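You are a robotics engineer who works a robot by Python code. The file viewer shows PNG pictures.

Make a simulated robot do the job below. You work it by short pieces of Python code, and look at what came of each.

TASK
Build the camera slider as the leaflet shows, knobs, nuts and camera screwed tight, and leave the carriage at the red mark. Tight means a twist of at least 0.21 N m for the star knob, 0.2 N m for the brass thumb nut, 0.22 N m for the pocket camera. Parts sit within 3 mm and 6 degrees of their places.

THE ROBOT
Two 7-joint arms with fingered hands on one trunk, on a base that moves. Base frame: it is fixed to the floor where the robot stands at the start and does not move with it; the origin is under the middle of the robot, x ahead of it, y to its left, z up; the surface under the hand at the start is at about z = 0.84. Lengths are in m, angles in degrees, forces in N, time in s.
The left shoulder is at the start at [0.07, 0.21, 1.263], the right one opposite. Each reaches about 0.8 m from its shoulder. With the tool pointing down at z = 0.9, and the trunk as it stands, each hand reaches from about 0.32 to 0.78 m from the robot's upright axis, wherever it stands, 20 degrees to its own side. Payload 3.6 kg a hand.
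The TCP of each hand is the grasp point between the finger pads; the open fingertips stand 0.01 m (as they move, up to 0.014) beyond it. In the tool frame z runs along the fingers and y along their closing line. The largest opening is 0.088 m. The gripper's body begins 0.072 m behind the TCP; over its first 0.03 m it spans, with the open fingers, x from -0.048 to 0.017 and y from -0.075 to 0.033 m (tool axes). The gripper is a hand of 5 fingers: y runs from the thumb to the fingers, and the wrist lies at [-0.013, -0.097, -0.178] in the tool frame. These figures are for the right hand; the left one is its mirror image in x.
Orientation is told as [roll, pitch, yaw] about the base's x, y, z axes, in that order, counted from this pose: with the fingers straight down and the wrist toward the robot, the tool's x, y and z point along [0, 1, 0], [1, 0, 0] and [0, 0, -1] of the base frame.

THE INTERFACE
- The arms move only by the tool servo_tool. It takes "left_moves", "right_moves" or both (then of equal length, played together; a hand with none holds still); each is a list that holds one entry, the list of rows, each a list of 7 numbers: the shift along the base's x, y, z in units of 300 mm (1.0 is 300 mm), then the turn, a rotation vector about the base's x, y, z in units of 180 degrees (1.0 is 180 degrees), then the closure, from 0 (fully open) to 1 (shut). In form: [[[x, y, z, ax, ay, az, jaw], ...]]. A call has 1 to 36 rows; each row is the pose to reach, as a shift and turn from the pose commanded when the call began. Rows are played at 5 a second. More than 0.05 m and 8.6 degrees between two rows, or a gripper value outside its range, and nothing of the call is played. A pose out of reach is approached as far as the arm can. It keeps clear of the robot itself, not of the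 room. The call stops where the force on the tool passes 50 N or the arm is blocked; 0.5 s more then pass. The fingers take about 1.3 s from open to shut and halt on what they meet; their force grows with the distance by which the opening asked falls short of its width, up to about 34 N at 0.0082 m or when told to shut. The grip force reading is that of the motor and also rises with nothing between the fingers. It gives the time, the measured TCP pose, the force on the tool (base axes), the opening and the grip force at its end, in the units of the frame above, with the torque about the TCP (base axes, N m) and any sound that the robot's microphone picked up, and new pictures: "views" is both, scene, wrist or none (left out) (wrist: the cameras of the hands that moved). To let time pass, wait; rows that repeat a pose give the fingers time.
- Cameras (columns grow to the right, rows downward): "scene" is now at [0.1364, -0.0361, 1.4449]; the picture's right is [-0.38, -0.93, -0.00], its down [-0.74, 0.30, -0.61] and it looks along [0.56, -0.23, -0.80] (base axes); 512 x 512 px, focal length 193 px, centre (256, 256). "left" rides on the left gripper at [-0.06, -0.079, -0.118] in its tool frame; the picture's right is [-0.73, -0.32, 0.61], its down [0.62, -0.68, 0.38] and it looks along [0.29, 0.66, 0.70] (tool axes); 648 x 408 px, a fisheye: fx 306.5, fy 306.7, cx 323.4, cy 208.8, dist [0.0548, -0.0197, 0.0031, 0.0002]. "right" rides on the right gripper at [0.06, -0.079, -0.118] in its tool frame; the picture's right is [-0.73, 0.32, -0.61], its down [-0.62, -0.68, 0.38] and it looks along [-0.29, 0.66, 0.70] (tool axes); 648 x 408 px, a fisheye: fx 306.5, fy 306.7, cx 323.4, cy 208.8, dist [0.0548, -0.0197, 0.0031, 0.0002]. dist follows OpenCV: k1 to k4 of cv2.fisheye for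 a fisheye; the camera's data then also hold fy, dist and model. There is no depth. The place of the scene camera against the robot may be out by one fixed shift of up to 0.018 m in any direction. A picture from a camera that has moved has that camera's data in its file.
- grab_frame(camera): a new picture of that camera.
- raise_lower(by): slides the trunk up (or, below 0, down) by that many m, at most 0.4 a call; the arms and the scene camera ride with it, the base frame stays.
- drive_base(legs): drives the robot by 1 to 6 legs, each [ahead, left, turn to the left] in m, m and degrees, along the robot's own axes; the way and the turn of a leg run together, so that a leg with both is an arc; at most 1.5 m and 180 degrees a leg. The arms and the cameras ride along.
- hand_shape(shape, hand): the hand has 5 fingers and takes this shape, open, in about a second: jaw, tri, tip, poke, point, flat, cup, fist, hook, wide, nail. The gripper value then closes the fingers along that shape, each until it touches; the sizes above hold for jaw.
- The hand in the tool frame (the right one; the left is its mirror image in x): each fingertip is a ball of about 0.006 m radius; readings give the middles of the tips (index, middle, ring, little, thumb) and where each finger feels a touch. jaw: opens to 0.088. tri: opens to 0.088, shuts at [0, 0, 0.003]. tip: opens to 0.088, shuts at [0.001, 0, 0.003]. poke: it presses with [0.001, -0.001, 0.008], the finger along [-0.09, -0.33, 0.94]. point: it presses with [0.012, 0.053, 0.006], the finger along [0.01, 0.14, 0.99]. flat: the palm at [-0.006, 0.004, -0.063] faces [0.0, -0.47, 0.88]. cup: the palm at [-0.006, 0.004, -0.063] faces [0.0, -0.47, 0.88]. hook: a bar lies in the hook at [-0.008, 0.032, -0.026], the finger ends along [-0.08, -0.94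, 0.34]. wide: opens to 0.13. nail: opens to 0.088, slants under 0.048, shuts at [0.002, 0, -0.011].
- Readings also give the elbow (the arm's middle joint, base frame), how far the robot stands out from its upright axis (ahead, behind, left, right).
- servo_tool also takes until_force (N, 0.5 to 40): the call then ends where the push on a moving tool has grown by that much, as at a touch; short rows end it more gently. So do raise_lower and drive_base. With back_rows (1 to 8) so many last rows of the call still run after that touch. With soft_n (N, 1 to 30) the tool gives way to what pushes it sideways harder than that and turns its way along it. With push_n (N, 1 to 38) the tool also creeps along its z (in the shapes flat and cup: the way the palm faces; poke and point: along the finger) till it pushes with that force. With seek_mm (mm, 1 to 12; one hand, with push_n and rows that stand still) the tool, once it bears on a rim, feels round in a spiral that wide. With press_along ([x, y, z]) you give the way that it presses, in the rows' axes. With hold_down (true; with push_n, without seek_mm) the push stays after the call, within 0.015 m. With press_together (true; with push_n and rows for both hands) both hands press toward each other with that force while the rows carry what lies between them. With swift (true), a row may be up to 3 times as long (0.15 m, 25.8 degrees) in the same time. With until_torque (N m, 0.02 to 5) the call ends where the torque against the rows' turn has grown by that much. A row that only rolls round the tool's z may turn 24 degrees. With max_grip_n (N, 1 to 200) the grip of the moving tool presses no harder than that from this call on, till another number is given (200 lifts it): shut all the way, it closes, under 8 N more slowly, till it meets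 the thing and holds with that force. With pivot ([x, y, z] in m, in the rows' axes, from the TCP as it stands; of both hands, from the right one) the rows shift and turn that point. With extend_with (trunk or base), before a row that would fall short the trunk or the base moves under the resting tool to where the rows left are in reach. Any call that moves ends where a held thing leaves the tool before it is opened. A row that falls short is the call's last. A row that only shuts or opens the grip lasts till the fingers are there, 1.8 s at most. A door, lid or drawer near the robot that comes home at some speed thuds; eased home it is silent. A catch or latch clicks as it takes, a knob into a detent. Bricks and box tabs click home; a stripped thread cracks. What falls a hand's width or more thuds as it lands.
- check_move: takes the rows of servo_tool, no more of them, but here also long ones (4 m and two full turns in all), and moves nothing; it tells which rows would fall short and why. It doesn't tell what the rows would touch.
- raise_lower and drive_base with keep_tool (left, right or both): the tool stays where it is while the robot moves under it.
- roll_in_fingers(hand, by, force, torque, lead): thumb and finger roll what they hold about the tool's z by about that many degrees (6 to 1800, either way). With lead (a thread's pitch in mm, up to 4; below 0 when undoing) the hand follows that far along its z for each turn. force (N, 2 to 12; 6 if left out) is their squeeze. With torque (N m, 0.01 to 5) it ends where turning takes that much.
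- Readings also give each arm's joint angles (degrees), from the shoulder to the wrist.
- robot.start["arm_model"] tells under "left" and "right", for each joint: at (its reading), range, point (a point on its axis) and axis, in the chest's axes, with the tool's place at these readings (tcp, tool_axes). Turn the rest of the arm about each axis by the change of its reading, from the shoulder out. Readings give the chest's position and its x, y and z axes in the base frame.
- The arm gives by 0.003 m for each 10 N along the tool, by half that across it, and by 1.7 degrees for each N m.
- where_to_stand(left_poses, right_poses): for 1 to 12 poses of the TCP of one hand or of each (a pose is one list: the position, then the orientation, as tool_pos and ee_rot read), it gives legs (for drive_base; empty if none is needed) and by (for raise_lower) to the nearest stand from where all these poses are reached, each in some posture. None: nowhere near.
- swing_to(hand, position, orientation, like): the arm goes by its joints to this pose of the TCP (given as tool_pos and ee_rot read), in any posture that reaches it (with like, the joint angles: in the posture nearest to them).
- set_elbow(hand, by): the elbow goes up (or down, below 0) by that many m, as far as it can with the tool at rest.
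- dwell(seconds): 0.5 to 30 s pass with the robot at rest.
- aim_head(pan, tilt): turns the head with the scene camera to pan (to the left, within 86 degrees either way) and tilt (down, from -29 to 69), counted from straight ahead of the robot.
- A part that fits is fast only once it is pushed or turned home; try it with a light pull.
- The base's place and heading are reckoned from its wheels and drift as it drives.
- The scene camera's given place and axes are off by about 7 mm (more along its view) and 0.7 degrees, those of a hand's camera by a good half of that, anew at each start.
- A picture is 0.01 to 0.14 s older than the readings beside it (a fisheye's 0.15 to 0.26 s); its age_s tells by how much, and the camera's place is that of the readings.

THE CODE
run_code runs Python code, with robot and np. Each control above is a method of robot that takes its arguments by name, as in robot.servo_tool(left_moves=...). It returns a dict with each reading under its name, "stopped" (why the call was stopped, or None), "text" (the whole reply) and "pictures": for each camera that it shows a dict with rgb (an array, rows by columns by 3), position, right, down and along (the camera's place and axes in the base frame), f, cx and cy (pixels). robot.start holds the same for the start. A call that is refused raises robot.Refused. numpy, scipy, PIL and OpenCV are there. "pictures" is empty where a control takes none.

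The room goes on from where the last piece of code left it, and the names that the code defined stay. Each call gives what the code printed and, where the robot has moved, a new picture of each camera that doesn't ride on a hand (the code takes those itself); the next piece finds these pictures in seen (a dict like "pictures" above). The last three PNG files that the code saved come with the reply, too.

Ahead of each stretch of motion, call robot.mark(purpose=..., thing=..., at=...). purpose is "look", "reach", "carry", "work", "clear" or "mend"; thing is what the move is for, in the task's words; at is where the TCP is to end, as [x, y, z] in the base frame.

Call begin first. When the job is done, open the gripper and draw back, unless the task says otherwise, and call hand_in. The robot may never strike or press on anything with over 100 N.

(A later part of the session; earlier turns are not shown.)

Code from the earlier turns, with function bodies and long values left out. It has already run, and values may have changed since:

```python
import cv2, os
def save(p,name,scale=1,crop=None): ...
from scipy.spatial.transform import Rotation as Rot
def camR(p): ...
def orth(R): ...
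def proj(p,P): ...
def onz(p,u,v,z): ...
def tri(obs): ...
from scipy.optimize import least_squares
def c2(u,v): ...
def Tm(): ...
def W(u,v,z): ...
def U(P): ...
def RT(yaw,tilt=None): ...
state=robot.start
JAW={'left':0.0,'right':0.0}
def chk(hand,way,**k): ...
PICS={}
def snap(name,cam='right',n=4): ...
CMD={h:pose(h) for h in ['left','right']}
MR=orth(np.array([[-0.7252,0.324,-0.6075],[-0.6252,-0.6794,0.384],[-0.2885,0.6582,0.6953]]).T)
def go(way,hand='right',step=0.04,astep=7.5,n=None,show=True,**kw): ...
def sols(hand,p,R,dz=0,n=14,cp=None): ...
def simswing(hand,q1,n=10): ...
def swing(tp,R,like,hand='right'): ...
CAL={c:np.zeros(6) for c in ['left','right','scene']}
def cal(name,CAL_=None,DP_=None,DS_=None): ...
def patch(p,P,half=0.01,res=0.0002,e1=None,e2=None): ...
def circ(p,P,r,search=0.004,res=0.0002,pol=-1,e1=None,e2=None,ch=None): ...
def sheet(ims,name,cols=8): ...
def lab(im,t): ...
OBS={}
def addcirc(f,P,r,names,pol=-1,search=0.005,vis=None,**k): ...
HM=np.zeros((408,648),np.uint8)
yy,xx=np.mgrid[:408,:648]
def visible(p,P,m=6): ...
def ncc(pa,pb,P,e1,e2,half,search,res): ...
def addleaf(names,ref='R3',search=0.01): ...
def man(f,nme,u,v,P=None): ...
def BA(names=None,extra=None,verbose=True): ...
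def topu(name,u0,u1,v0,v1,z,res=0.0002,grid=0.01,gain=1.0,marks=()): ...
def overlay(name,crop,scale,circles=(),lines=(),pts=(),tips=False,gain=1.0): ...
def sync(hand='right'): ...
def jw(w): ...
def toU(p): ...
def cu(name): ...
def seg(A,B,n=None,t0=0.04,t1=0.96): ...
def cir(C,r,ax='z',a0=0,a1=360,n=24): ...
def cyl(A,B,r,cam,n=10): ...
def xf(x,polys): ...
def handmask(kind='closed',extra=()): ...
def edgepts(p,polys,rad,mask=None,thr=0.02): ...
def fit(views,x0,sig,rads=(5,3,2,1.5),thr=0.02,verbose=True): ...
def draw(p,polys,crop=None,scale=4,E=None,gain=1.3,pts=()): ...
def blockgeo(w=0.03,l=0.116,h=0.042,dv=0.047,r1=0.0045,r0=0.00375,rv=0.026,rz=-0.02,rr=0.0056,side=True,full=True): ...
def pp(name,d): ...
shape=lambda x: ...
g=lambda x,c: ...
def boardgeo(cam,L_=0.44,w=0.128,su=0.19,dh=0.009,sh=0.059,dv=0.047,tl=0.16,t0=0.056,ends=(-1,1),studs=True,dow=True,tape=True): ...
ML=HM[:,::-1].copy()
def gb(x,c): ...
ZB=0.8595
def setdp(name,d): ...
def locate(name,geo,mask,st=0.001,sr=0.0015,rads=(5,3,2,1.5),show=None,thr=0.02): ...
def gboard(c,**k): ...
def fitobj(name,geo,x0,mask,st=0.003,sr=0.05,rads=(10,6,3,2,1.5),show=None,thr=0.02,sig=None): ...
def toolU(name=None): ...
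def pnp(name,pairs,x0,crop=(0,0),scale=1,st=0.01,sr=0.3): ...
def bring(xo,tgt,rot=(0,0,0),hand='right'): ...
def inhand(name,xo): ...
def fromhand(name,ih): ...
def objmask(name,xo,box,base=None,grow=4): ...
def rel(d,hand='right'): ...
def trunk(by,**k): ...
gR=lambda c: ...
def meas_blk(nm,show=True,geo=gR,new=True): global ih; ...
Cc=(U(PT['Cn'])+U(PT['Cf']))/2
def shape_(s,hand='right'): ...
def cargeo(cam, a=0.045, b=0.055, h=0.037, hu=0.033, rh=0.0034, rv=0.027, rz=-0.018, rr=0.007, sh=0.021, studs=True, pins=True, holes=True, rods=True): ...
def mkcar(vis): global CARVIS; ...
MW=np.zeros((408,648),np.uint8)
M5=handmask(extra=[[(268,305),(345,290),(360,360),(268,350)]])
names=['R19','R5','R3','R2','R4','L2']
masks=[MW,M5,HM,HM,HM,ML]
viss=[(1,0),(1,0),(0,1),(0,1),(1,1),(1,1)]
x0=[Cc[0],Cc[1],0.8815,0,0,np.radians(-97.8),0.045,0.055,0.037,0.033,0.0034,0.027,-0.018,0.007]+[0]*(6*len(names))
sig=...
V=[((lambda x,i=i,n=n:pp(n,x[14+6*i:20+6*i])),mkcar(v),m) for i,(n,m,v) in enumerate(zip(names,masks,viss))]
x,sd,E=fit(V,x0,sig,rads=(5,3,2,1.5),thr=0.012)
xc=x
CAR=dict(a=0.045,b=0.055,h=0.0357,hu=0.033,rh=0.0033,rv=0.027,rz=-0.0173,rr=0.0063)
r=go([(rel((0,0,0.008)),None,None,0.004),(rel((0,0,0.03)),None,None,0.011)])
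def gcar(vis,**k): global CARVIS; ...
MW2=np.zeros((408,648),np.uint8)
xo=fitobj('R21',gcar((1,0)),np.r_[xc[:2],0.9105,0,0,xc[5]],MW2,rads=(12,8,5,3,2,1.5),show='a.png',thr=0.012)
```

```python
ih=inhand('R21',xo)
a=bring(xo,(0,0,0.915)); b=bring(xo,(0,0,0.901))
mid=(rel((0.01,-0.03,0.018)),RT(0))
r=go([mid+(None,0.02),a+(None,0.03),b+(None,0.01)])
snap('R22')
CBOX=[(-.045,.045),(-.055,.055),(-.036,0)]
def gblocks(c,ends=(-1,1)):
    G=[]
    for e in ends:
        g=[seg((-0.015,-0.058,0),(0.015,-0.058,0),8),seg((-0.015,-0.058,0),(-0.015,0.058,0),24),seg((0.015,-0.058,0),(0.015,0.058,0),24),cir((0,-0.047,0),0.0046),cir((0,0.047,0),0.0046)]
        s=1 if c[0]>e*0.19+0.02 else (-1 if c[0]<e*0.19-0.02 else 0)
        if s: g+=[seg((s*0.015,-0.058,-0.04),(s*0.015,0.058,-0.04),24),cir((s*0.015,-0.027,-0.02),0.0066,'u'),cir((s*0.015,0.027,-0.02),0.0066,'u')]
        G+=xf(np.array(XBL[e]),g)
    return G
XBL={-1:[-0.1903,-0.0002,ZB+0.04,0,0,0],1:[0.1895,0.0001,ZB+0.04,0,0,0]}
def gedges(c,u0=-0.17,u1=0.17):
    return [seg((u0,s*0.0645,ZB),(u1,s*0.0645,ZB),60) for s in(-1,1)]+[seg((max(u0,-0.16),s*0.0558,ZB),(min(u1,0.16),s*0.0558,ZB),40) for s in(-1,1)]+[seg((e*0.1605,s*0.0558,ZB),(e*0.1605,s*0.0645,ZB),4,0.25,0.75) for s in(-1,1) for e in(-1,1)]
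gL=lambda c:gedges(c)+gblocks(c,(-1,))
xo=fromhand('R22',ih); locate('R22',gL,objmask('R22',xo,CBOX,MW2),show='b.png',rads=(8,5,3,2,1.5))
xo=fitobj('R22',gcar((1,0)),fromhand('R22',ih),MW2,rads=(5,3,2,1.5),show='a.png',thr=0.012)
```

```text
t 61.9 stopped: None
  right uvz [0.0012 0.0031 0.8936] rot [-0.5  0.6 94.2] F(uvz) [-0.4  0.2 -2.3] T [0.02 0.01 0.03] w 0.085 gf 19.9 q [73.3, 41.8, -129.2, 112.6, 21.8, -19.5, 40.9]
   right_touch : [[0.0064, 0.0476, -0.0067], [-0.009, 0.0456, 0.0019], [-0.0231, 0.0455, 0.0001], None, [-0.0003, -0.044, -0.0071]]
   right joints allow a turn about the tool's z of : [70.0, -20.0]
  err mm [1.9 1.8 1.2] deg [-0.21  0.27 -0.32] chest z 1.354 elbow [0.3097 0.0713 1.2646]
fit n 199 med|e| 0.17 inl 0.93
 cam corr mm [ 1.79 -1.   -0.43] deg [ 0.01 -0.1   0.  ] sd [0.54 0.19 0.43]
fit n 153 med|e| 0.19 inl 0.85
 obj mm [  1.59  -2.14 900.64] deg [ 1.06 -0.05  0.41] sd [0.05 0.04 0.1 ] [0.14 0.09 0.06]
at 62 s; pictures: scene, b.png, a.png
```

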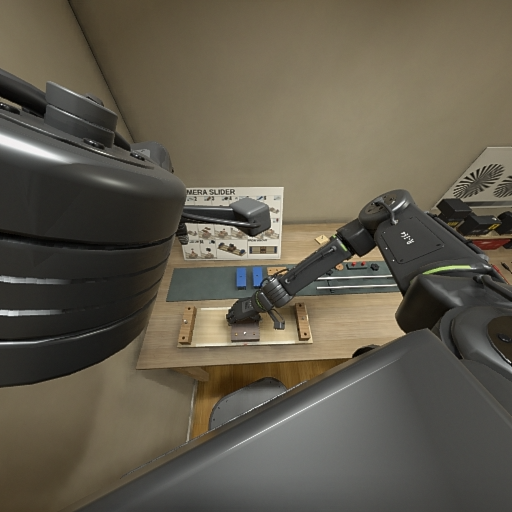

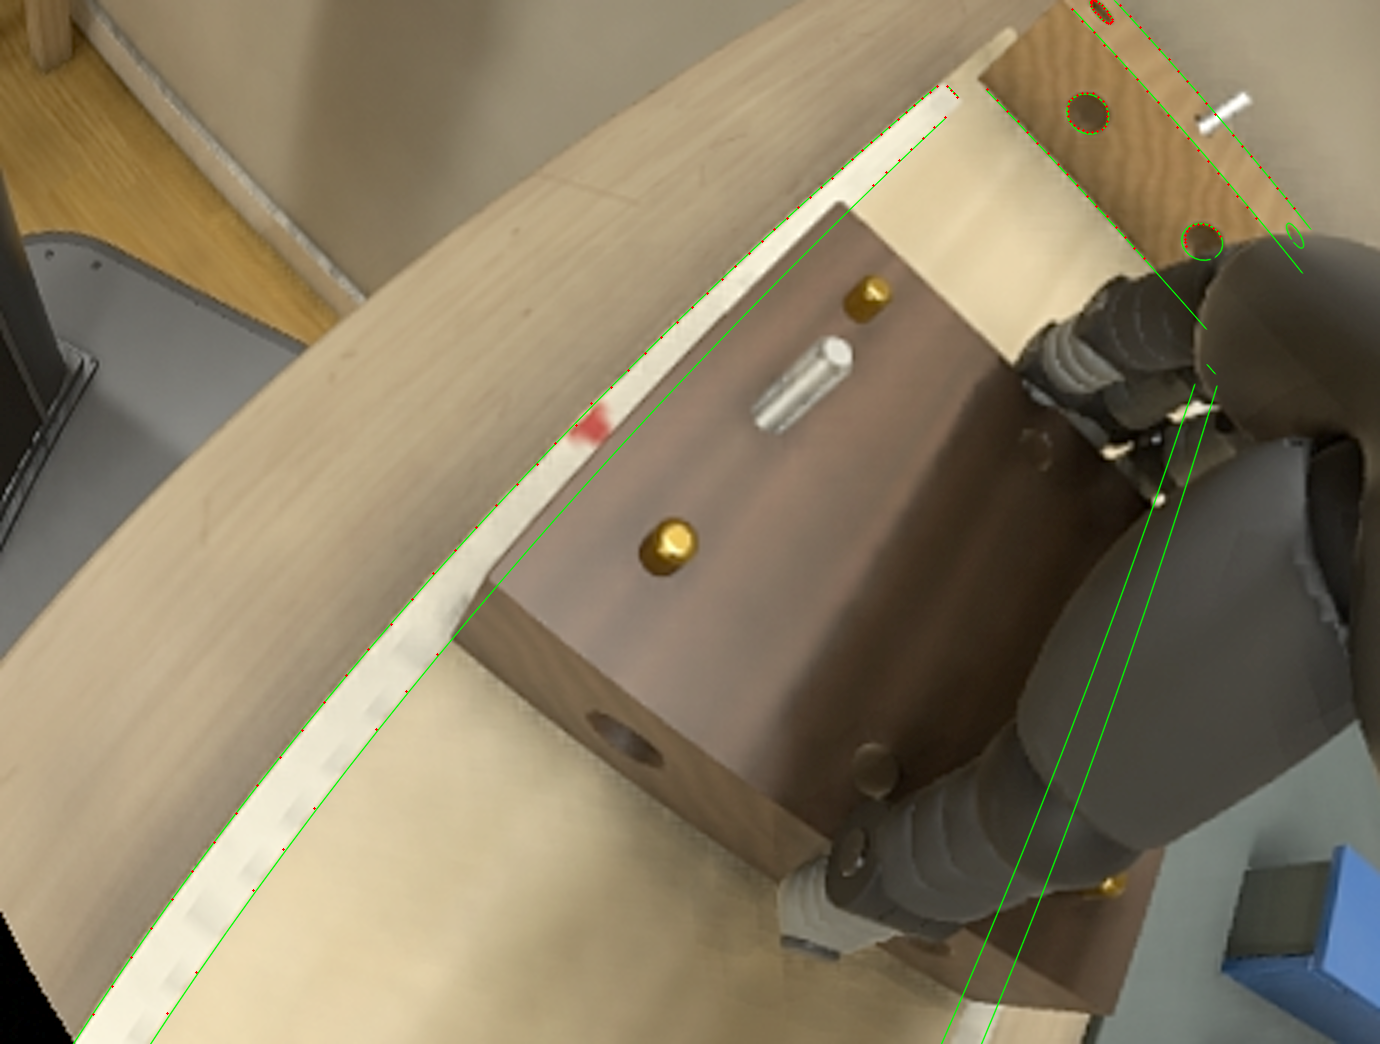

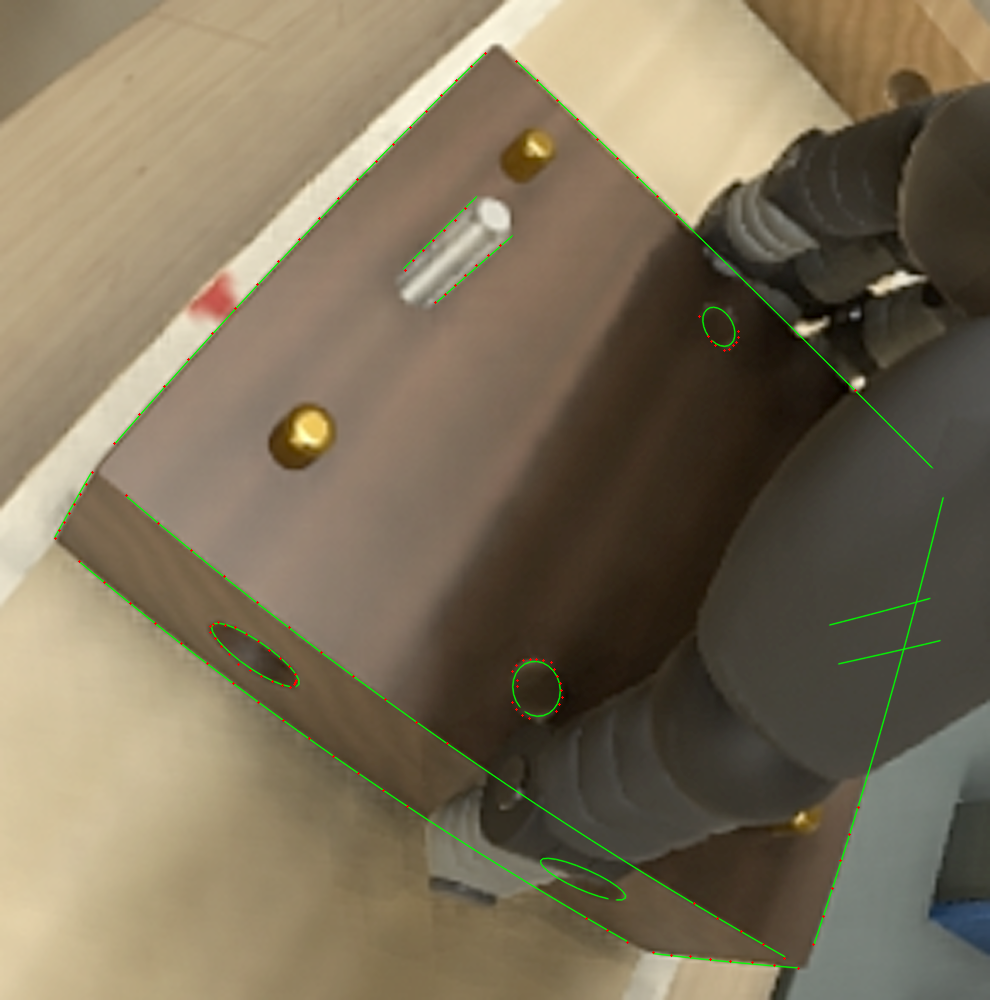

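```python
ih=inhand('R22',xo)
a=bring(xo,(0,0,0.8985)); b=bring(xo,(0,0,0.8925))
r=go([a+(None,0.002),b+(None,0.0015)],until_force=3.5)
snap('R23')
xo=fromhand('R23',ih); locate('R23',gL,objmask('R23',xo,CBOX,MW2),rads=(8,5,3,2,1.5))
xo=fitobj('R23',gcar((1,0),holes=False),fromhand('R23',ih),MW2,rads=(5,3,2,1.5),show='a.png',thr=0.012)
```

```text
t 63.7 stopped: stopped in row 6 (right hand): the force on the tool changed by as much as was asked; the commanded pose now lies on the row's line, as far along as the tool got
  right uvz [-0.0011  0.0049  0.8887] rot [ 0.4  0.6 94.2] F(uvz) [ 0.5 -0.  -0.9] T [-0.   -0.08 -0.01] w 0.085 gf 19.8 q [73.8, 40.8, -130.0, 110.9, 23.4, -17.6, 40.7]
   right_touch : [[0.0061, 0.0468, -0.0076], [-0.0089, 0.0459, 0.0029], [-0.0232, 0.0448, 0.0004], None, [0.0, -0.0431, -0.0068]]
   right joints allow a turn about the tool's z of : [70.0, -10.0]
   stopped in row 6 (right hand) : the force on the tool changed by as much as was asked; the commanded pose now lies on the row's line, as far along as the tool got
  (CMD reset to measured)
  err mm [1.2 1.6 4.6] deg [-0.04  0.15  0.08] chest z 1.3539 elbow [0.3054 0.0719 1.2661]
fit n 213 med|e| 0.20 inl 0.92
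 cam corr mm [ 1.07  0.05 -0.15] deg [ 0.04 -0.08 -0.05] sd [0.51 0.18 0.42]
fit n 122 med|e| 0.14 inl 0.98
 obj mm [ -0.03   0.5  896.7 ] deg [ 0.34 -0.19  0.35] sd [0.05 0.04 0.12] [0.14 0.1  0.06]
at 64 s; pictures: scene, a.png
```

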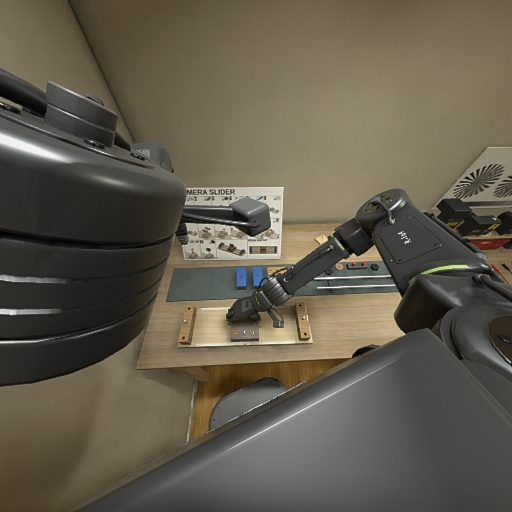

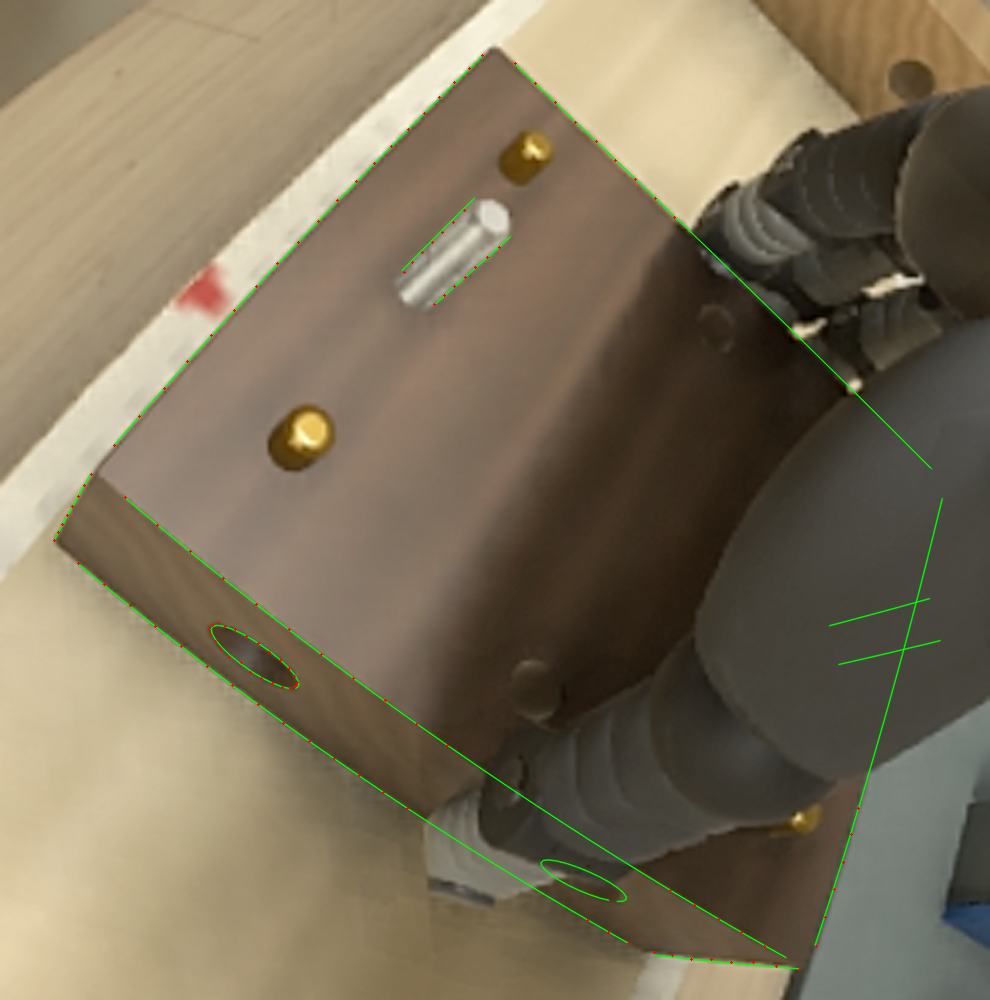

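```python
robot.mark(purpose='clear',thing='carriage',at=list(rel((0,0,0.05))))
r=go([(None,None,0.15)])
snap('R24')
xo=fromhand('R24',ih); locate('R24',gL,objmask('R24',xo,CBOX,MW),rads=(8,5,3,2,1.5))
XC=fitobj('R24',gcar((1,0),holes=False),fromhand('R24',ih),MW|MW2,rads=(5,3,2,1.5),thr=0.012,sig=[0.003]*3+[0.002,0.002,0.02])
snap('S3','scene',n=8)
# scene camera mount from hole/part centres
save(PICS['S2'],'a.png',8,(290,205,450,295))
save(PICS['R2'],'b.png',5,(150,260,440,408))
```

```text
t 65.5 stopped: None
  right uvz [-0.001   0.005   0.8889] rot [ 0.5  0.5 94.2] F(uvz) [-0.3 -0.6 -0.5] T [ 0.04 -0.01  0.02] w 0.1094 gf 0.0 q [73.7, 40.9, -130.0, 110.9, 23.3, -17.5, 40.7]
   left_mean force : [-0.32, 0.06, 0.12]
   right_mean force : [-0.03, 0.09, -0.11]
   right joints allow a turn about the tool's z of : [70.0, -10.0]
  err mm [0.1 0.1 0.2] deg [-0.11  0.09 -0.  ] chest z 1.354 elbow [0.3054 0.0719 1.2661]
fit n 200 med|e| 0.20 inl 0.94
 cam corr mm [ 1.14  0.02 -0.  ] deg [ 0.06 -0.08 -0.04] sd [0.51 0.19 0.42]
fit n 100 med|e| 0.11 inl 0.98
 obj mm [  0.25   0.6  896.37] deg [ 0.11 -0.06  0.44] sd [0.07 0.04 0.17] [0.1  0.08 0.08]
at 65 s; pictures: scene, a.png, b.png
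```

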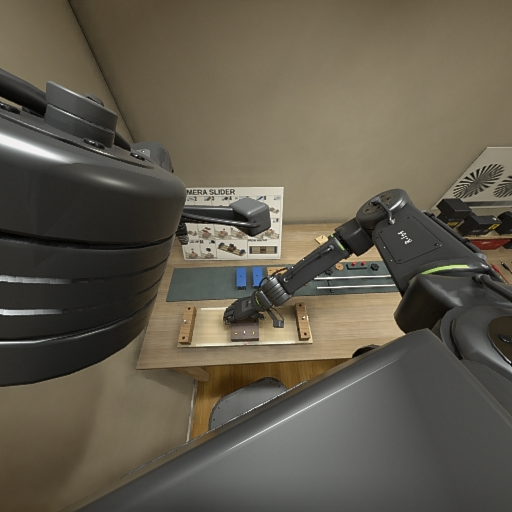

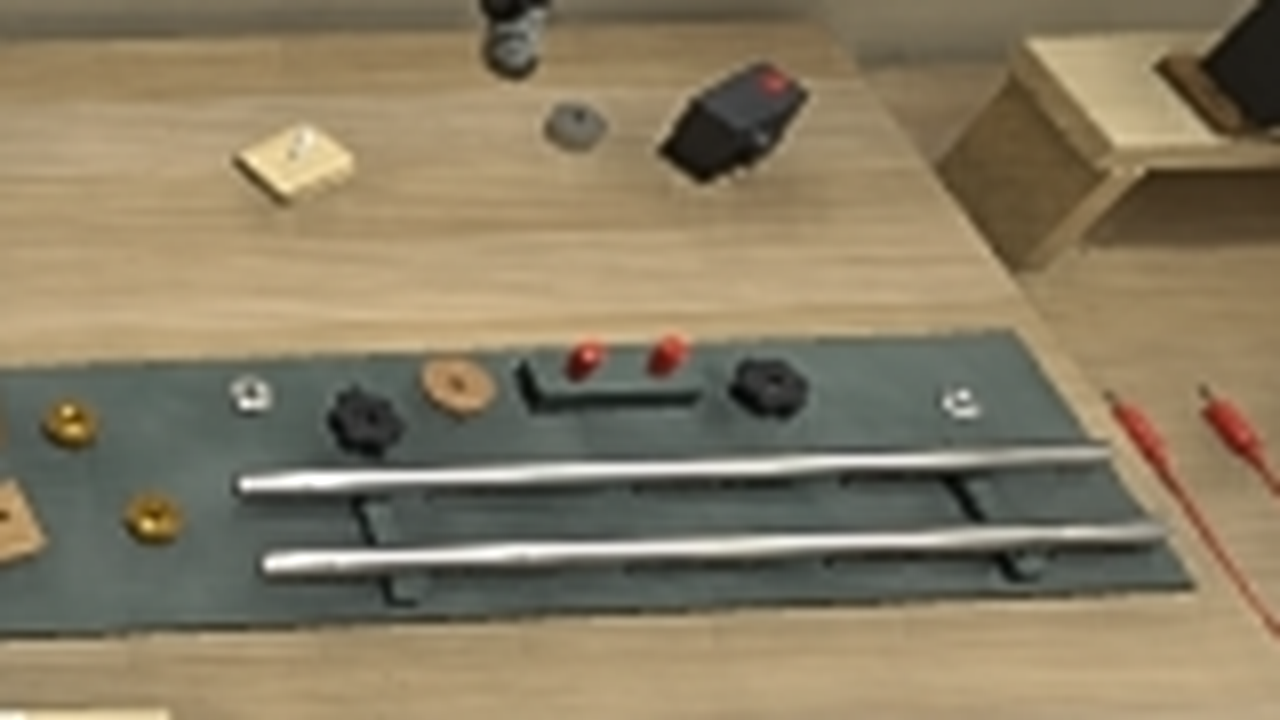

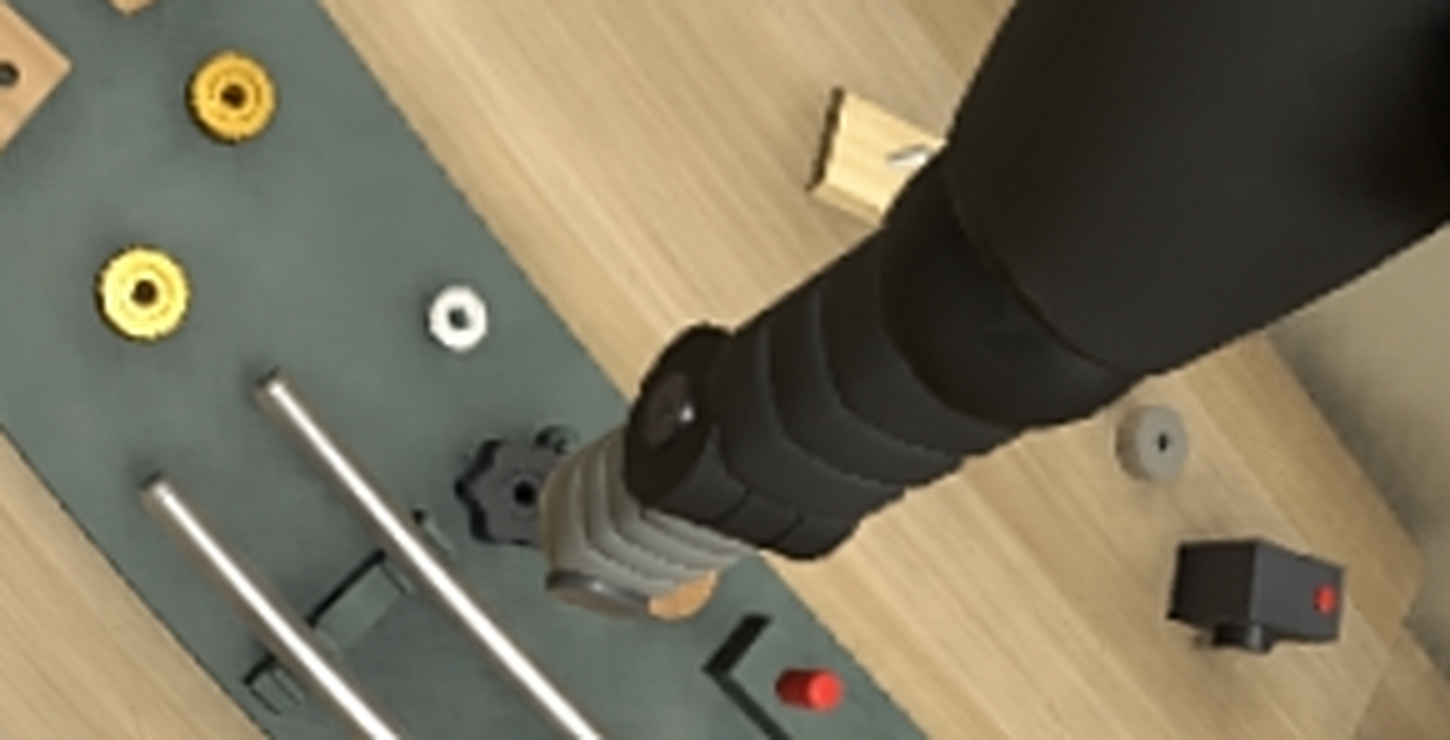

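```python
def sS(u,v): return np.array([290+(u+.5)/8-.5,205+(v+.5)/8-.5])
def sR(u,v): return np.array([150+(u+.5)/5-.5,260+(v+.5)/5-.5])
def triU(obs):
    X_,r=tri([(cal(n),*uv) for n,uv in obs]); return U(X_),r*1000
KP={}
for k,o in {'nut1':[('R2',sR(233,95)),('R0',c2(463,452)),('L0',c2(1079,121))],'nut2':[('R2',sR(144,291)),('R0',c2(431,518)),('L0',c2(1141,149))],'wash1':[('R2',sR(459,318)),('R0',c2(540,536)),('L0',c2(1153,75))],
 'knob1':[('R2',sR(524,493)),('R0',c2(563,599)),('L0',c2(1213,66))],'rodF0':[('R2',sR(265,378)),('R0',c2(475,551)),('L0',c2(1171,115))],'rodN0':[('R2',sR(150,484)),('R0',c2(434,587)),('L0',c2(1203,151))],
 'cambtn':[('R2',sR(1326,599)),('R0',c2(847,669))]}.items():
    KP[k],r=triU(o); print(k,KP[k],r)
SP={'nut1':(71,417),'nut2':(155,513),'wash1':(251,393),'knob1':(368,413),'rodF0':(239,485),'rodN0':(266,565)}
def scam(name,x):
    C=dict(CAL); C['scene']=x[:6]; return toU(cal(name,C))
x=np.zeros(6)
s=least_squares(lambda x:np.r_[np.concatenate([proj(scam('S2',x),KP[k])-sS(*v) for k,v in SP.items()]),x/np.array([0.012]*3+[0.012]*3)*0.5],x,x_scale=0.001); x=s.x; print(x,s.fun[:12].round(2))
gS=lambda x,c:gboard(c,studs=False,tape=False,dow=False)
x1,sd,E=fit([(lambda x:scam('S2',x),gS,None)],x,[0.01]*3+[0.01]*3,rads=(5,3,2,1.5))
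def rs(x):
    p=scam('S2',x); Q,N,ok=E[0]
    return np.r_[np.concatenate([proj(p,KP[k])-sS(*v) for k,v in SP.items()])/0.3,((proj(p,np.concatenate(gS(x,p['position'])))-Q)*N).sum(1)[ok]/1.0,x/0.012]
s=least_squares(rs,x1,x_scale=0.001,loss='soft_l1'); CAL['scene']=s.x; print(s.x,(s.fun[:12]*0.3).round(2))
for k,uv,z in [('rodF1',(1107,453),KP['rodF0'][2]),('rodN1',(1162,531),KP['rodN0'][2]),('cork',(457,384),0.848),('pin1',(591,352),0.88),('pin2',(675,350),0.88),('knob2',(771,381),0.862),('wash2',(962,403),0.847),('plate',(296,157),0.852),('disc',(577,119),0.852),('cambtn',(773,76),KP['cambtn'][2]),('cradle1',(375,520),0.86),('cradle2',(985,495),0.86)]:
    P=U(onz(cal('S2'),*sS(*uv),z)); print(k,P); KP.setdefault(k,P)
print(triU([('S2',sS(577,119)),('R2',sR(1163,441))]),triU([('S2',sS(591,352)),('R2',sR(826,691))]),triU([('S2',sS(773,76)),('R2',sR(1326,599))]))
```

```text
nut1 [0.206  0.2148 0.856 ] [1.4444 1.3559 2.6076]
nut2 [0.2343 0.1615 0.8545] [1.183  0.7991 1.9068]
wash1 [0.2953 0.2318 0.8518] [0.445  0.4525 0.7624]
knob1 [0.3459 0.2116 0.8554] [0.8384 1.1107 1.9188]
rodF0 [0.2716 0.1714 0.8641] [1.5815 0.4757 1.1729]
rodN0 [0.2742 0.1301 0.8603] [1.3316 0.7061 0.7445]
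cambtn [0.6173 0.4152 0.8804] [0.7505 0.7505]
[ 0.0032  0.0066  0.0039 -0.0051  0.0053  0.0064] [ 0.29  0.27  0.    0.13 -0.   -0.28  0.23  0.49 -0.14 -0.45 -0.32 -0.09]
fit n 168 med|e| 0.18 inl 1.00
[ 0.0025  0.001   0.0036 -0.0141  0.0058  0.0023] [ 0.36  0.21 -0.01  0.16  0.07 -0.28  0.27  0.57 -0.13 -0.37 -0.39  0.03]
rodF1 [0.6727 0.1752 0.8641]
rodN1 [0.6776 0.1354 0.8603]
cork [0.3977 0.2357 0.848 ]
pin1 [0.4463 0.2284 0.88  ]
pin2 [0.486  0.2284 0.88  ]
knob2 [0.5388 0.2225 0.862 ]
wash2 [0.6383 0.2176 0.847 ]
plate [0.3563 0.389  0.852 ]
disc [0.5194 0.414  0.852 ]
cambtn [0.6139 0.4141 0.8804]
cradle1 [0.3298 0.152  0.86  ]
cradle2 [0.6091 0.1569 0.86  ]
(array([0.5419, 0.4416, 0.8259]), array([0.7714, 0.7714])) (array([0.4571, 0.2392, 0.8662]), array([0.5104, 0.5104])) (array([0.6121, 0.4115, 0.8833]), array([0.85, 0.85]))
at 65 s; pictures: none, as the robot has not moved
```

```python
RR_=RT(3,[0,12,0])
tp=U(CMD['right'][0])
w1=[(W(tp[0],tp[1],0.945),None,None,0.03),(W(0.25,0.09,0.96),RT(50,[0,6,0])),(W(0.476,0.132,0.93),RR_)]
chk('right',w1)
chk('right',w1+[(W(0.476,0.132,0.862),),(W(0.476,0.132,0.90),),(W(0.42,0.027,0.88),),(W(0.23,0.027,0.88),),(W(0.40,0.027,0.88),),(W(0.42,-0.027,0.88),),(W(0.23,-0.027,0.88),)],step=0.1,astep=20)
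for P in [(0.476,0.132,0.862),(0.42,0.027,0.88),(0.23,-0.027,0.88)]:
    print(P)
    for o in sols('right',W(*P),RR_,n=8): print('   ',round(o[0]),o[1].round(),o[2])
```

```text
16 every row is in reach
right fingertips at the last pose, as now bent (base frame): [[0.46, -0.592, 0.936], [0.455, -0.605, 0.931], [0.452, -0.619, 0.932], [0.441, -0.632, 0.944], [0.341, -0.559, 0.934]]
19 every row is in reach
right fingertips at the last pose, as now bent (base frame): [[0.398, -0.306, 0.886], [0.393, -0.319, 0.881], [0.39, -0.333, 0.882], [0.379, -0.346, 0.894], [0.279, -0.273, 0.884]]
(0.476, 0.132, 0.862)
    61 [ -5.  83. -60.  73.  56.  18.  53.] [ 0.491 -0.097  1.29 ]
    40 [  35.   83. -107.   73.   69.   23.   46.] [ 0.484  -0.0775  1.2981]
    34 [-32.  78. -25.  73.  30.  13.  71.] [ 0.4966 -0.1227  1.276 ]
    31 [-35.  50.  19.  73.  97. -30. -33.] [ 0.4674 -0.2077  1.1819]
    14 [ -8.  21.  58.  73.  53. -67. -46.] [ 0.3429 -0.1846  1.0766]
    5 [ 63.  33. 141.  73. 140.  76.  64.] [0.3077 0.0501 1.2218]
(0.42, 0.027, 0.88)
    43 [  4.  93. -86. 101. 106.  33.   4.] [ 0.4991 -0.0999  1.3402]
    12 [-54.  33.  32. 101.  75. -30. -18.] [ 0.4458 -0.3252  1.1891]
    7 [-20.   1.  64. 101.  53. -74. -44.] [ 0.2763 -0.2844  1.062 ]
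(0.23, -0.027, 0.88)
    18 [ -5.  78. -73. 126. 145.  53. -49.] [ 0.4868 -0.1075  1.2609]
    18 [ -3.  78. -75. 126. -35. -53. 131.] [ 0.4861 -0.1052  1.2615]
    18 [-48.  -0.  21. 126.  29. -42.  -2.] [ 0.2939 -0.4048  1.1291]
    14 [-52.  58. -14. 126. -25. -39.  99.] [ 0.4918 -0.2301  1.2266]
    10 [149. 107. 137. 126. 146.  49. -58.] [ 0.495  -0.1442  1.2522]
    1 [ -53.   15.   12.  126. -163.   36. -157.] [ 0.3703 -0.3831  1.1535]
    1 [ -46.   -5.   24.  126. -149.   45.  171.] [ 0.2694 -0.4062  1.1229]
at 65 s; pictures: scene
```

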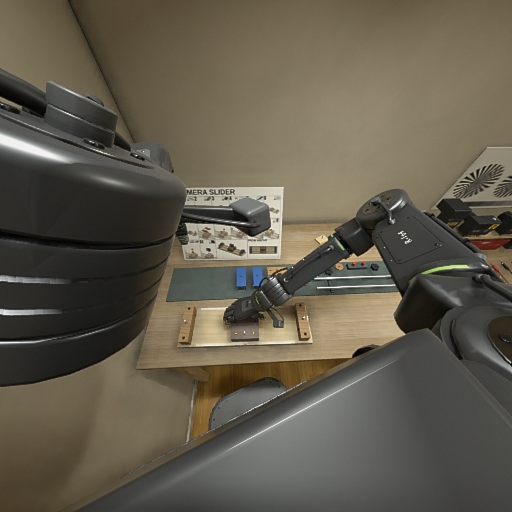

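```python
robot.mark(purpose='reach',thing='rod',at=list(W(0.476,0.132,0.862)))
r=go([(W(tp[0],tp[1],0.945),None,None,0.03),(W(0.33,0.11,0.97),RT(30,[0,8,0]),0.3)])
shape_('jaw'); snap('R25')
r=go([(W(0.476,0.132,0.915),RR_,jw(0.032))])
snap('R26')
save(PICS['R25'],'a.png',2);save(PICS['R26'],'b.png',2)
```

```text
t 69.0 stopped: None
  right uvz [0.3304 0.1102 0.9691] rot [ 7.1 -3.7 29.5] F(uvz) [-0.1 -0.4  0.2] T [0.01 0.   0.01] w 0.0898 gf 0.2 q [64.9, 100.7, -115.2, 112.2, 42.1, -1.6, 41.0]
   right joints allow a turn about the tool's z of : [0.0, 0.0]
  err mm [ 0.4  0.2 -0.9] deg [-0.33 -0.   -0.29] chest z 1.3561 elbow [ 0.514  -0.1326  1.3573]
t 69.9 stopped: None
  right uvz [0.3304 0.1098 0.9689] rot [ 7.1 -3.6 29.5] F(uvz) [ 0.1 -1.  -1. ] T [-0.03  0.02  0.01] w 0.0821 gf 0.0 q [64.9, 100.7, -115.2, 112.2, 42.0, -1.6, 41.0]
[[0.0055, 0.0464, 0.0041], [-0.0098, 0.05, 0.0025], [-0.0226, 0.05, -0.0003], [-0.036, 0.048, -0.0177], [-0.0001, -0.0501, 0.0004]]
t 73.6 stopped: None
  right uvz [0.4776 0.133  0.9144] rot [12.3 -0.3  2.6] F(uvz) [-0.3  0.3  0.5] T [-0.01 -0.01  0.  ] w 0.0392 gf 1.7 q [66.7, 94.3, -129.6, 84.1, 55.9, 14.5, 54.0]
   right joints allow a turn about the tool's z of : [0.0, -70.0]
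  err mm [ 1.6  1.  -0.6] deg [-0.34  0.3  -0.37] chest z 1.3575 elbow [ 0.5056 -0.1084  1.3427]
at 74 s; pictures: scene, a.png, b.png
```

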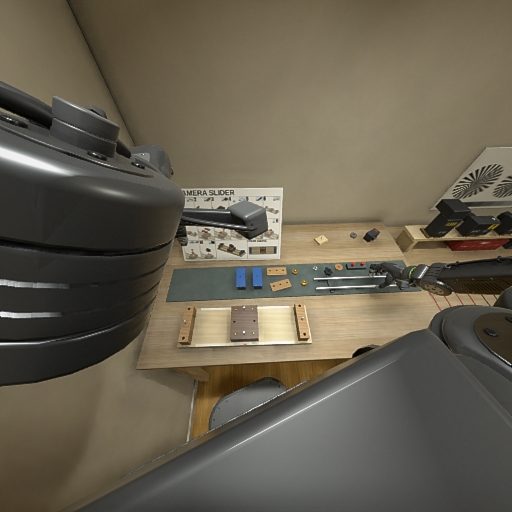

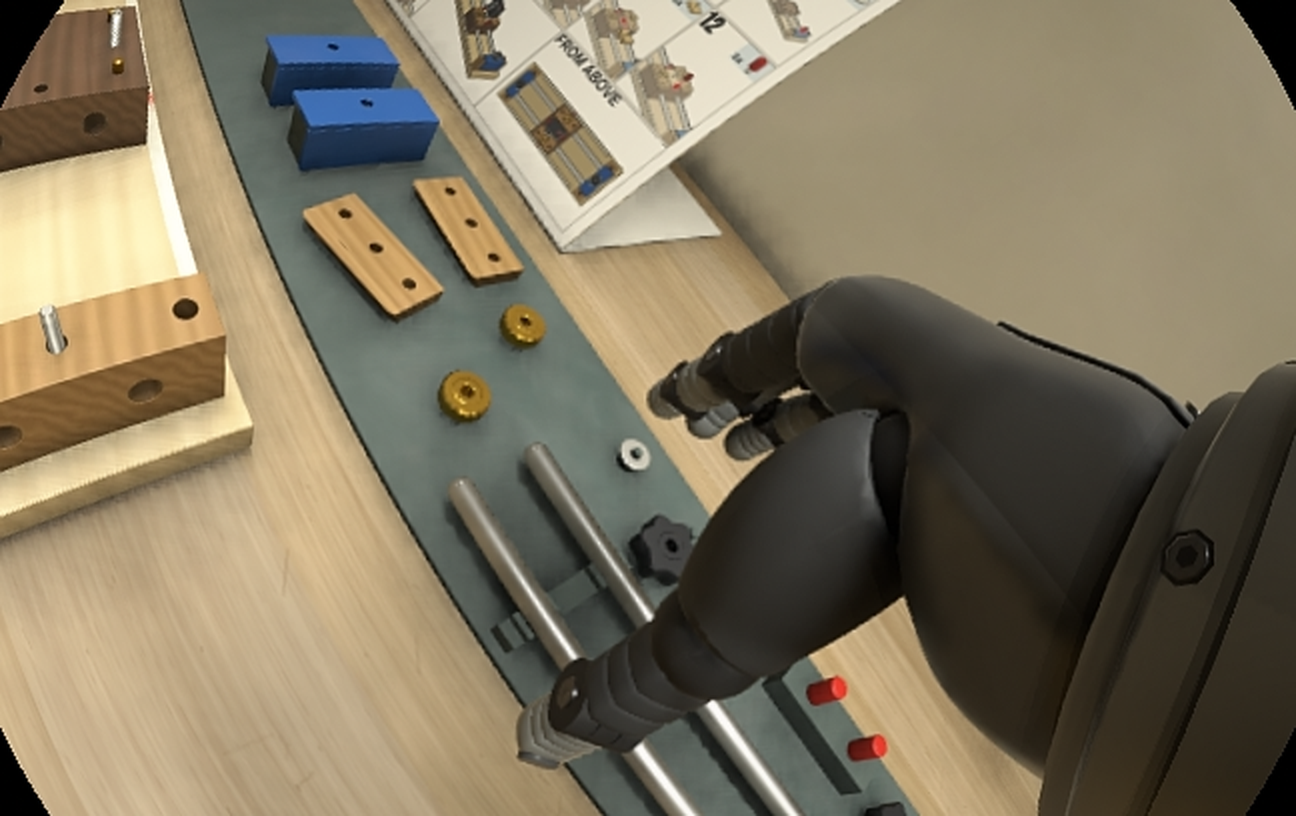

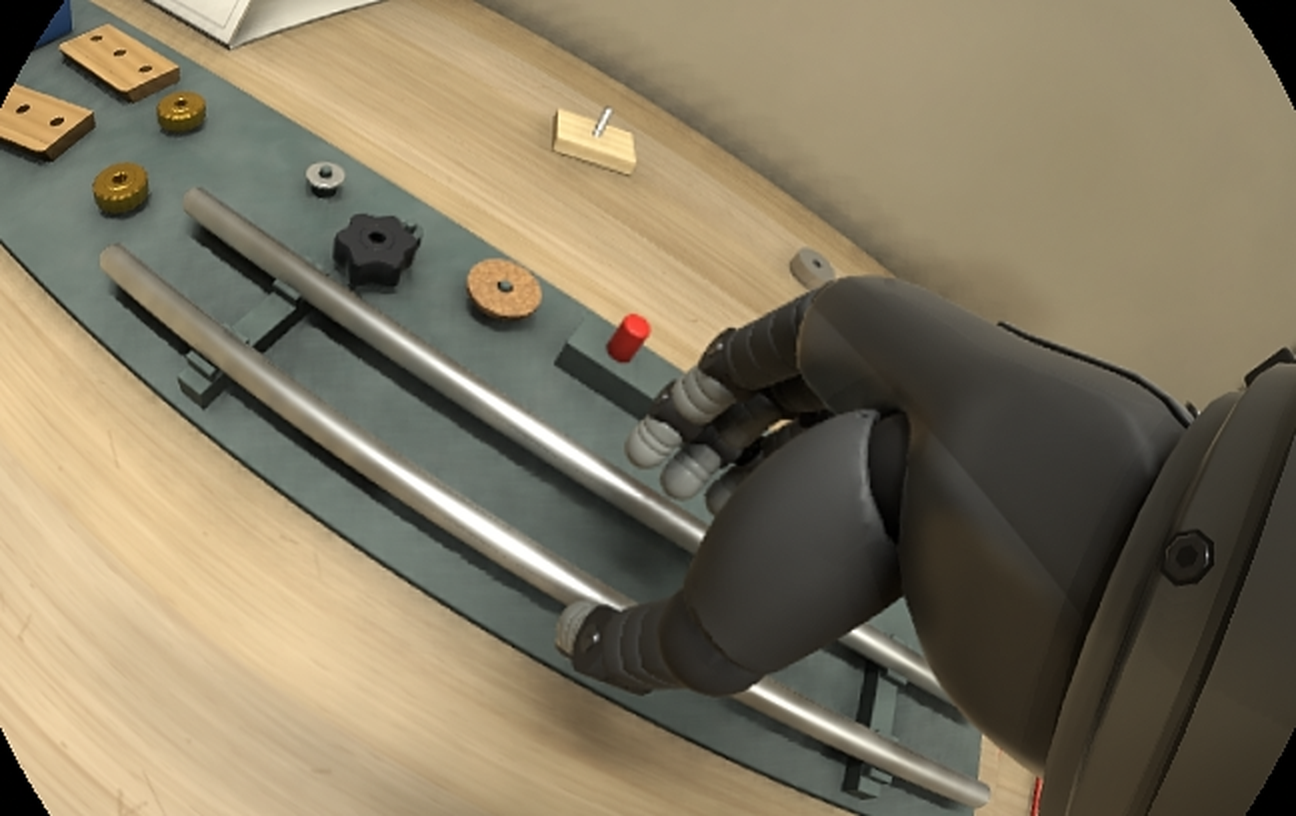

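```python
print(state['right_fingertips'],state['right_grip_width'],JAW)
def gcarW(c,vis=(1,0),**k):
    R=Rot.from_rotvec(XC[3:6]).as_matrix(); return xf(XC,gcar(vis,**k)(R.T@(c-XC[:3])))
def gRend(c): return gblocks(c,(1,))+[seg((0.2197,-0.0645,ZB),(0.2197,0.0645,ZB),24),seg((0.06,0.0645,ZB),(0.16,0.0645,ZB),12),seg((0.06,0.0558,ZB),(0.16,0.0558,ZB),12)]
locate('R25',lambda c:gRend(c)+gcarW(c,studs=False),HM,show='a.png',rads=(8,5,3,2,1.5))
vis=[]
for f,P,r_ in [('nut1',(0.206,0.2148,0.856),0.003),('nut2',(0.2343,0.1615,0.856),0.003),('knob1',(0.3459,0.2116,0.86),0.003)]:
    addcirc(f,W(*P),r_,['R0','R2','R25','R26'],vis=vis,search=0.005)
for f,n,u,v in [('s1a','R25',346,213),('s1b','R25',376,247),('s1c','R25',410,284),('s2a','R25',450,190),('s2b','R25',472,222),('s2c','R25',494,257)]:
    P=onz(cal(n),*c2(u,v),0.853); addcirc(f,P,0.0035,['R0','R2','R25']+(['R26'] if f!='s1a' else []),vis=vis,search=0.006)
sheet(vis,'b.png')
```

```text
[[0.0051, 0.0252, 0.0045], [-0.0089, 0.0251, 0.0029], [-0.0228, 0.0251, -0.0002], [-0.0345, 0.0262, -0.0109], [0.0, -0.0244, 0.0018]] 0.0392 {'left': 0.0, 'right': 0.614070351758794}
fit n 238 med|e| 0.26 inl 0.87
 cam corr mm [ 0.97 -1.06 -0.01] deg [-0.03 -0.04 -0.1 ] sd [0.16 0.31 0.39]
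at 74 s; pictures: a.png, b.png
```

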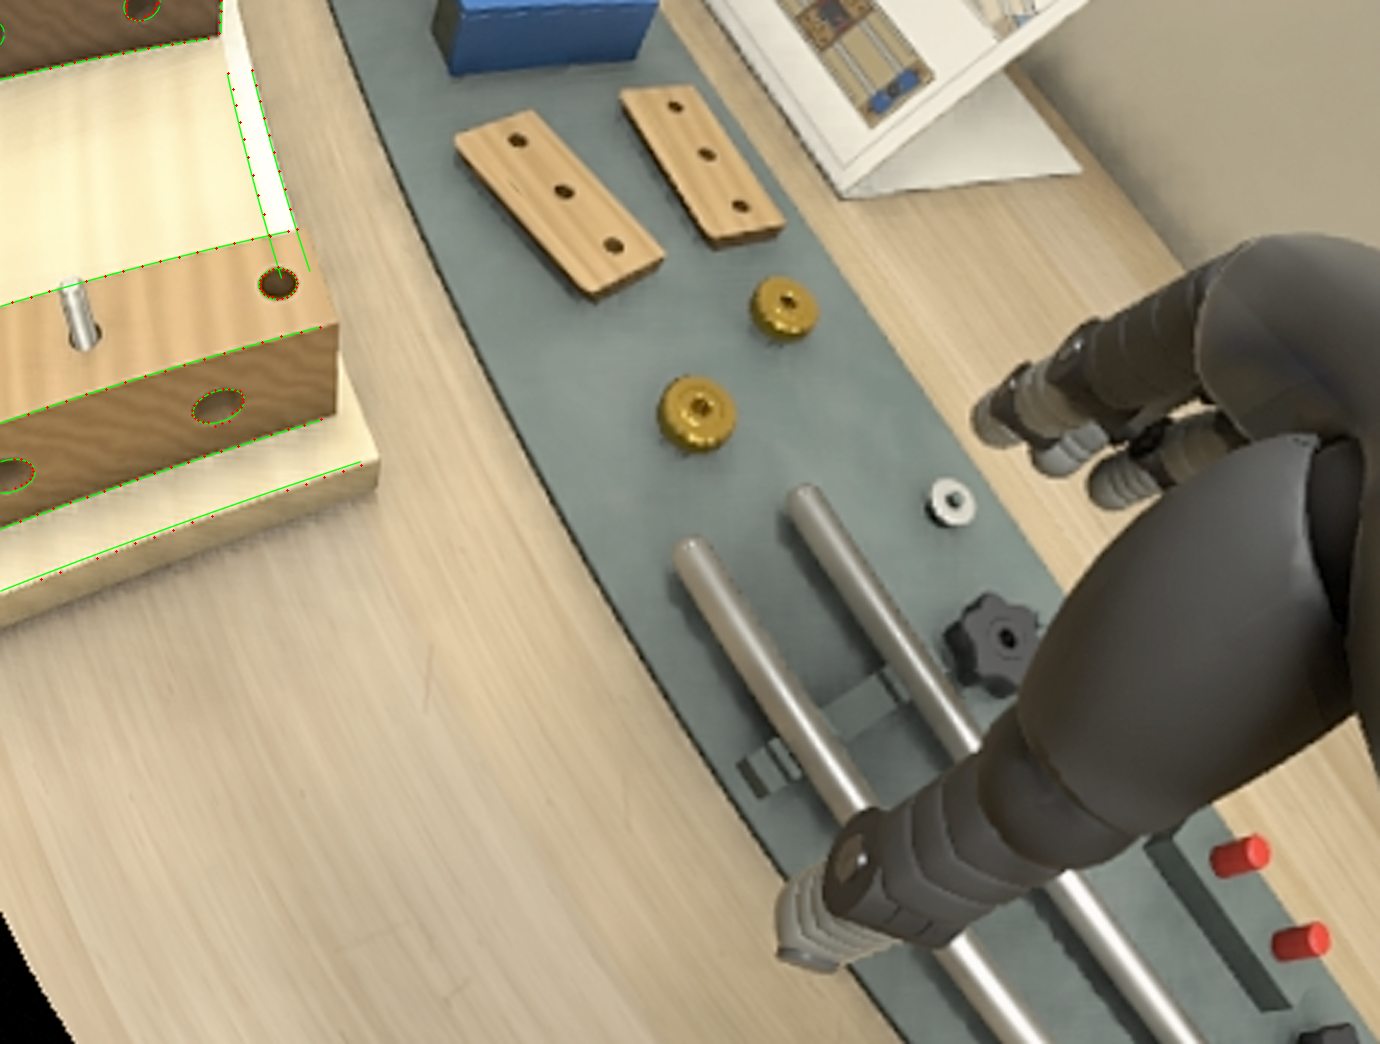

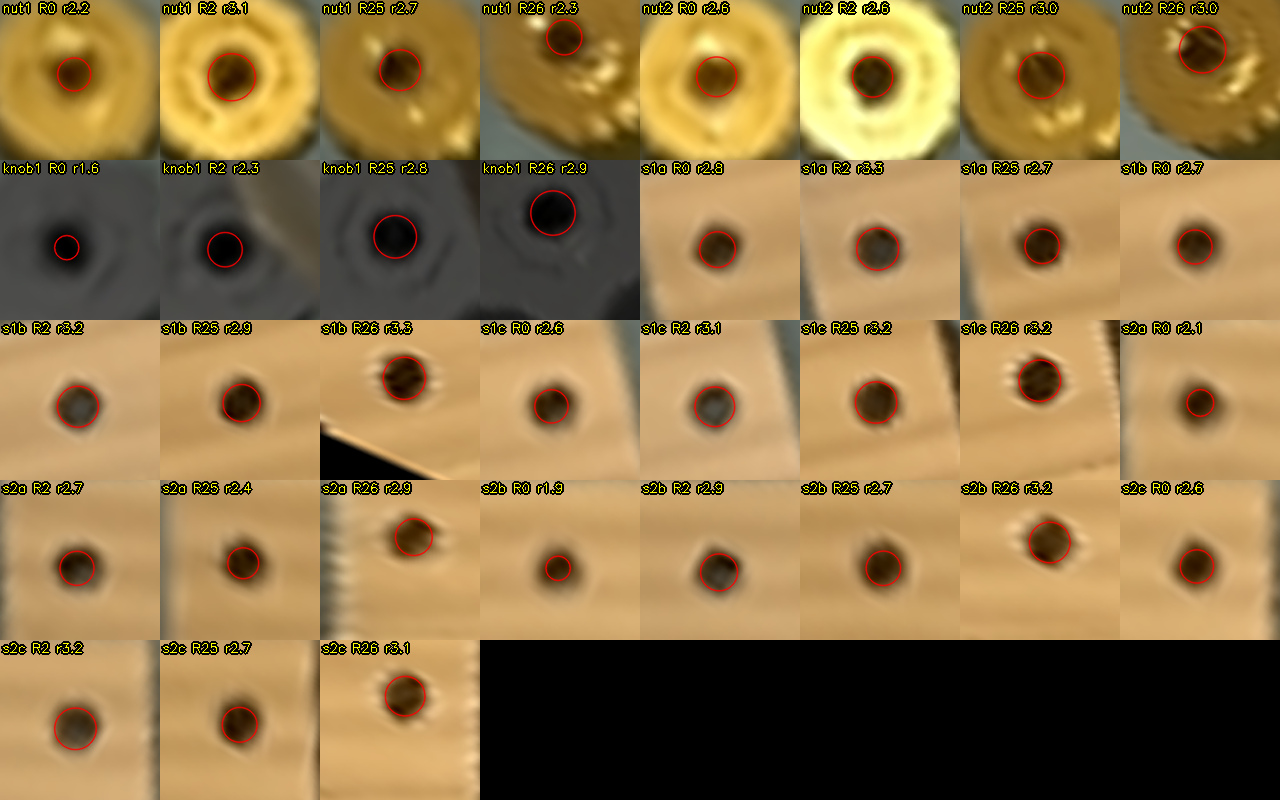

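```python
g_=robot.grab_frame(camera='right'); print(g_['text'][:600]); 
q=g_['pictures']['right']; print(q['position'],PICS['R26']['position'],np.abs(q['rgb'].astype(float)-PICS['R26']['rgb']).mean())
p=PICS['R26']; print((p['tR'].T@(p['position']-p['tp'])*1000).round(1),np.degrees(Rot.from_matrix(p['tR'].T@orth(camR(p))@MR.T).as_rotvec()).round(2))
fs=['nut1','nut2','knob1','s1b','s1c','s2a','s2b','s2c']
for f in fs:
    X3=triU([(n,OBS[(f,n)]) for n in ['R0','R2','R25']]); X4=triU([(n,OBS[(f,n)]) for n in ['R0','R2','R25','R26']]); print(f,X3[0],X3[1].round(1),X4[0],X4[1].round(1))
```

```text
taken
[ 0.3336 -0.5229  1.0426] [ 0.3336 -0.5229  1.0426] 1.8923913701282982
[  58.8  -80.9 -118.8] [-0.   -0.01  0.1 ]
nut1 [0.2053 0.2159 0.8554] [0.1 0.6 0.8] [0.2054 0.2175 0.8547] [1.2 1.9 0.3 3.3]
nut2 [0.2337 0.1625 0.8548] [0.1 0.5 0.4] [0.2339 0.1634 0.8548] [0.8 1.3 0.4 2.5]
knob1 [0.3444 0.2105 0.8607] [0.4 0.7 1.1] [0.3449 0.2117 0.8603] [1.3 1.6 0.4 2.6]
s1b [0.1378 0.1584 0.8523] [0.4 0.3 0.6] [0.1376 0.1597 0.8518] [1.3 1.5 0.4 3.1]
s1c [0.1653 0.1657 0.8528] [0.4 0.3 0.5] [0.1652 0.167  0.852 ] [1.1 1.4 0.4 2.8]
s2a [0.101  0.2239 0.8527] [0.3 0.7 0.5] [0.1006 0.2258 0.8513] [0.7 2.  0.7 3.3]
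s2b [0.1292 0.2242 0.8526] [0.3 0.5 0.5] [0.1291 0.226  0.8516] [0.9 1.7 0.6 3.1]
s2c [0.1574 0.2243 0.8527] [0.1 0.4 0.4] [0.1574 0.2261 0.8517] [1.  1.7 0.7 3.4]
at 74 s; pictures: none, as the robot has not moved
```

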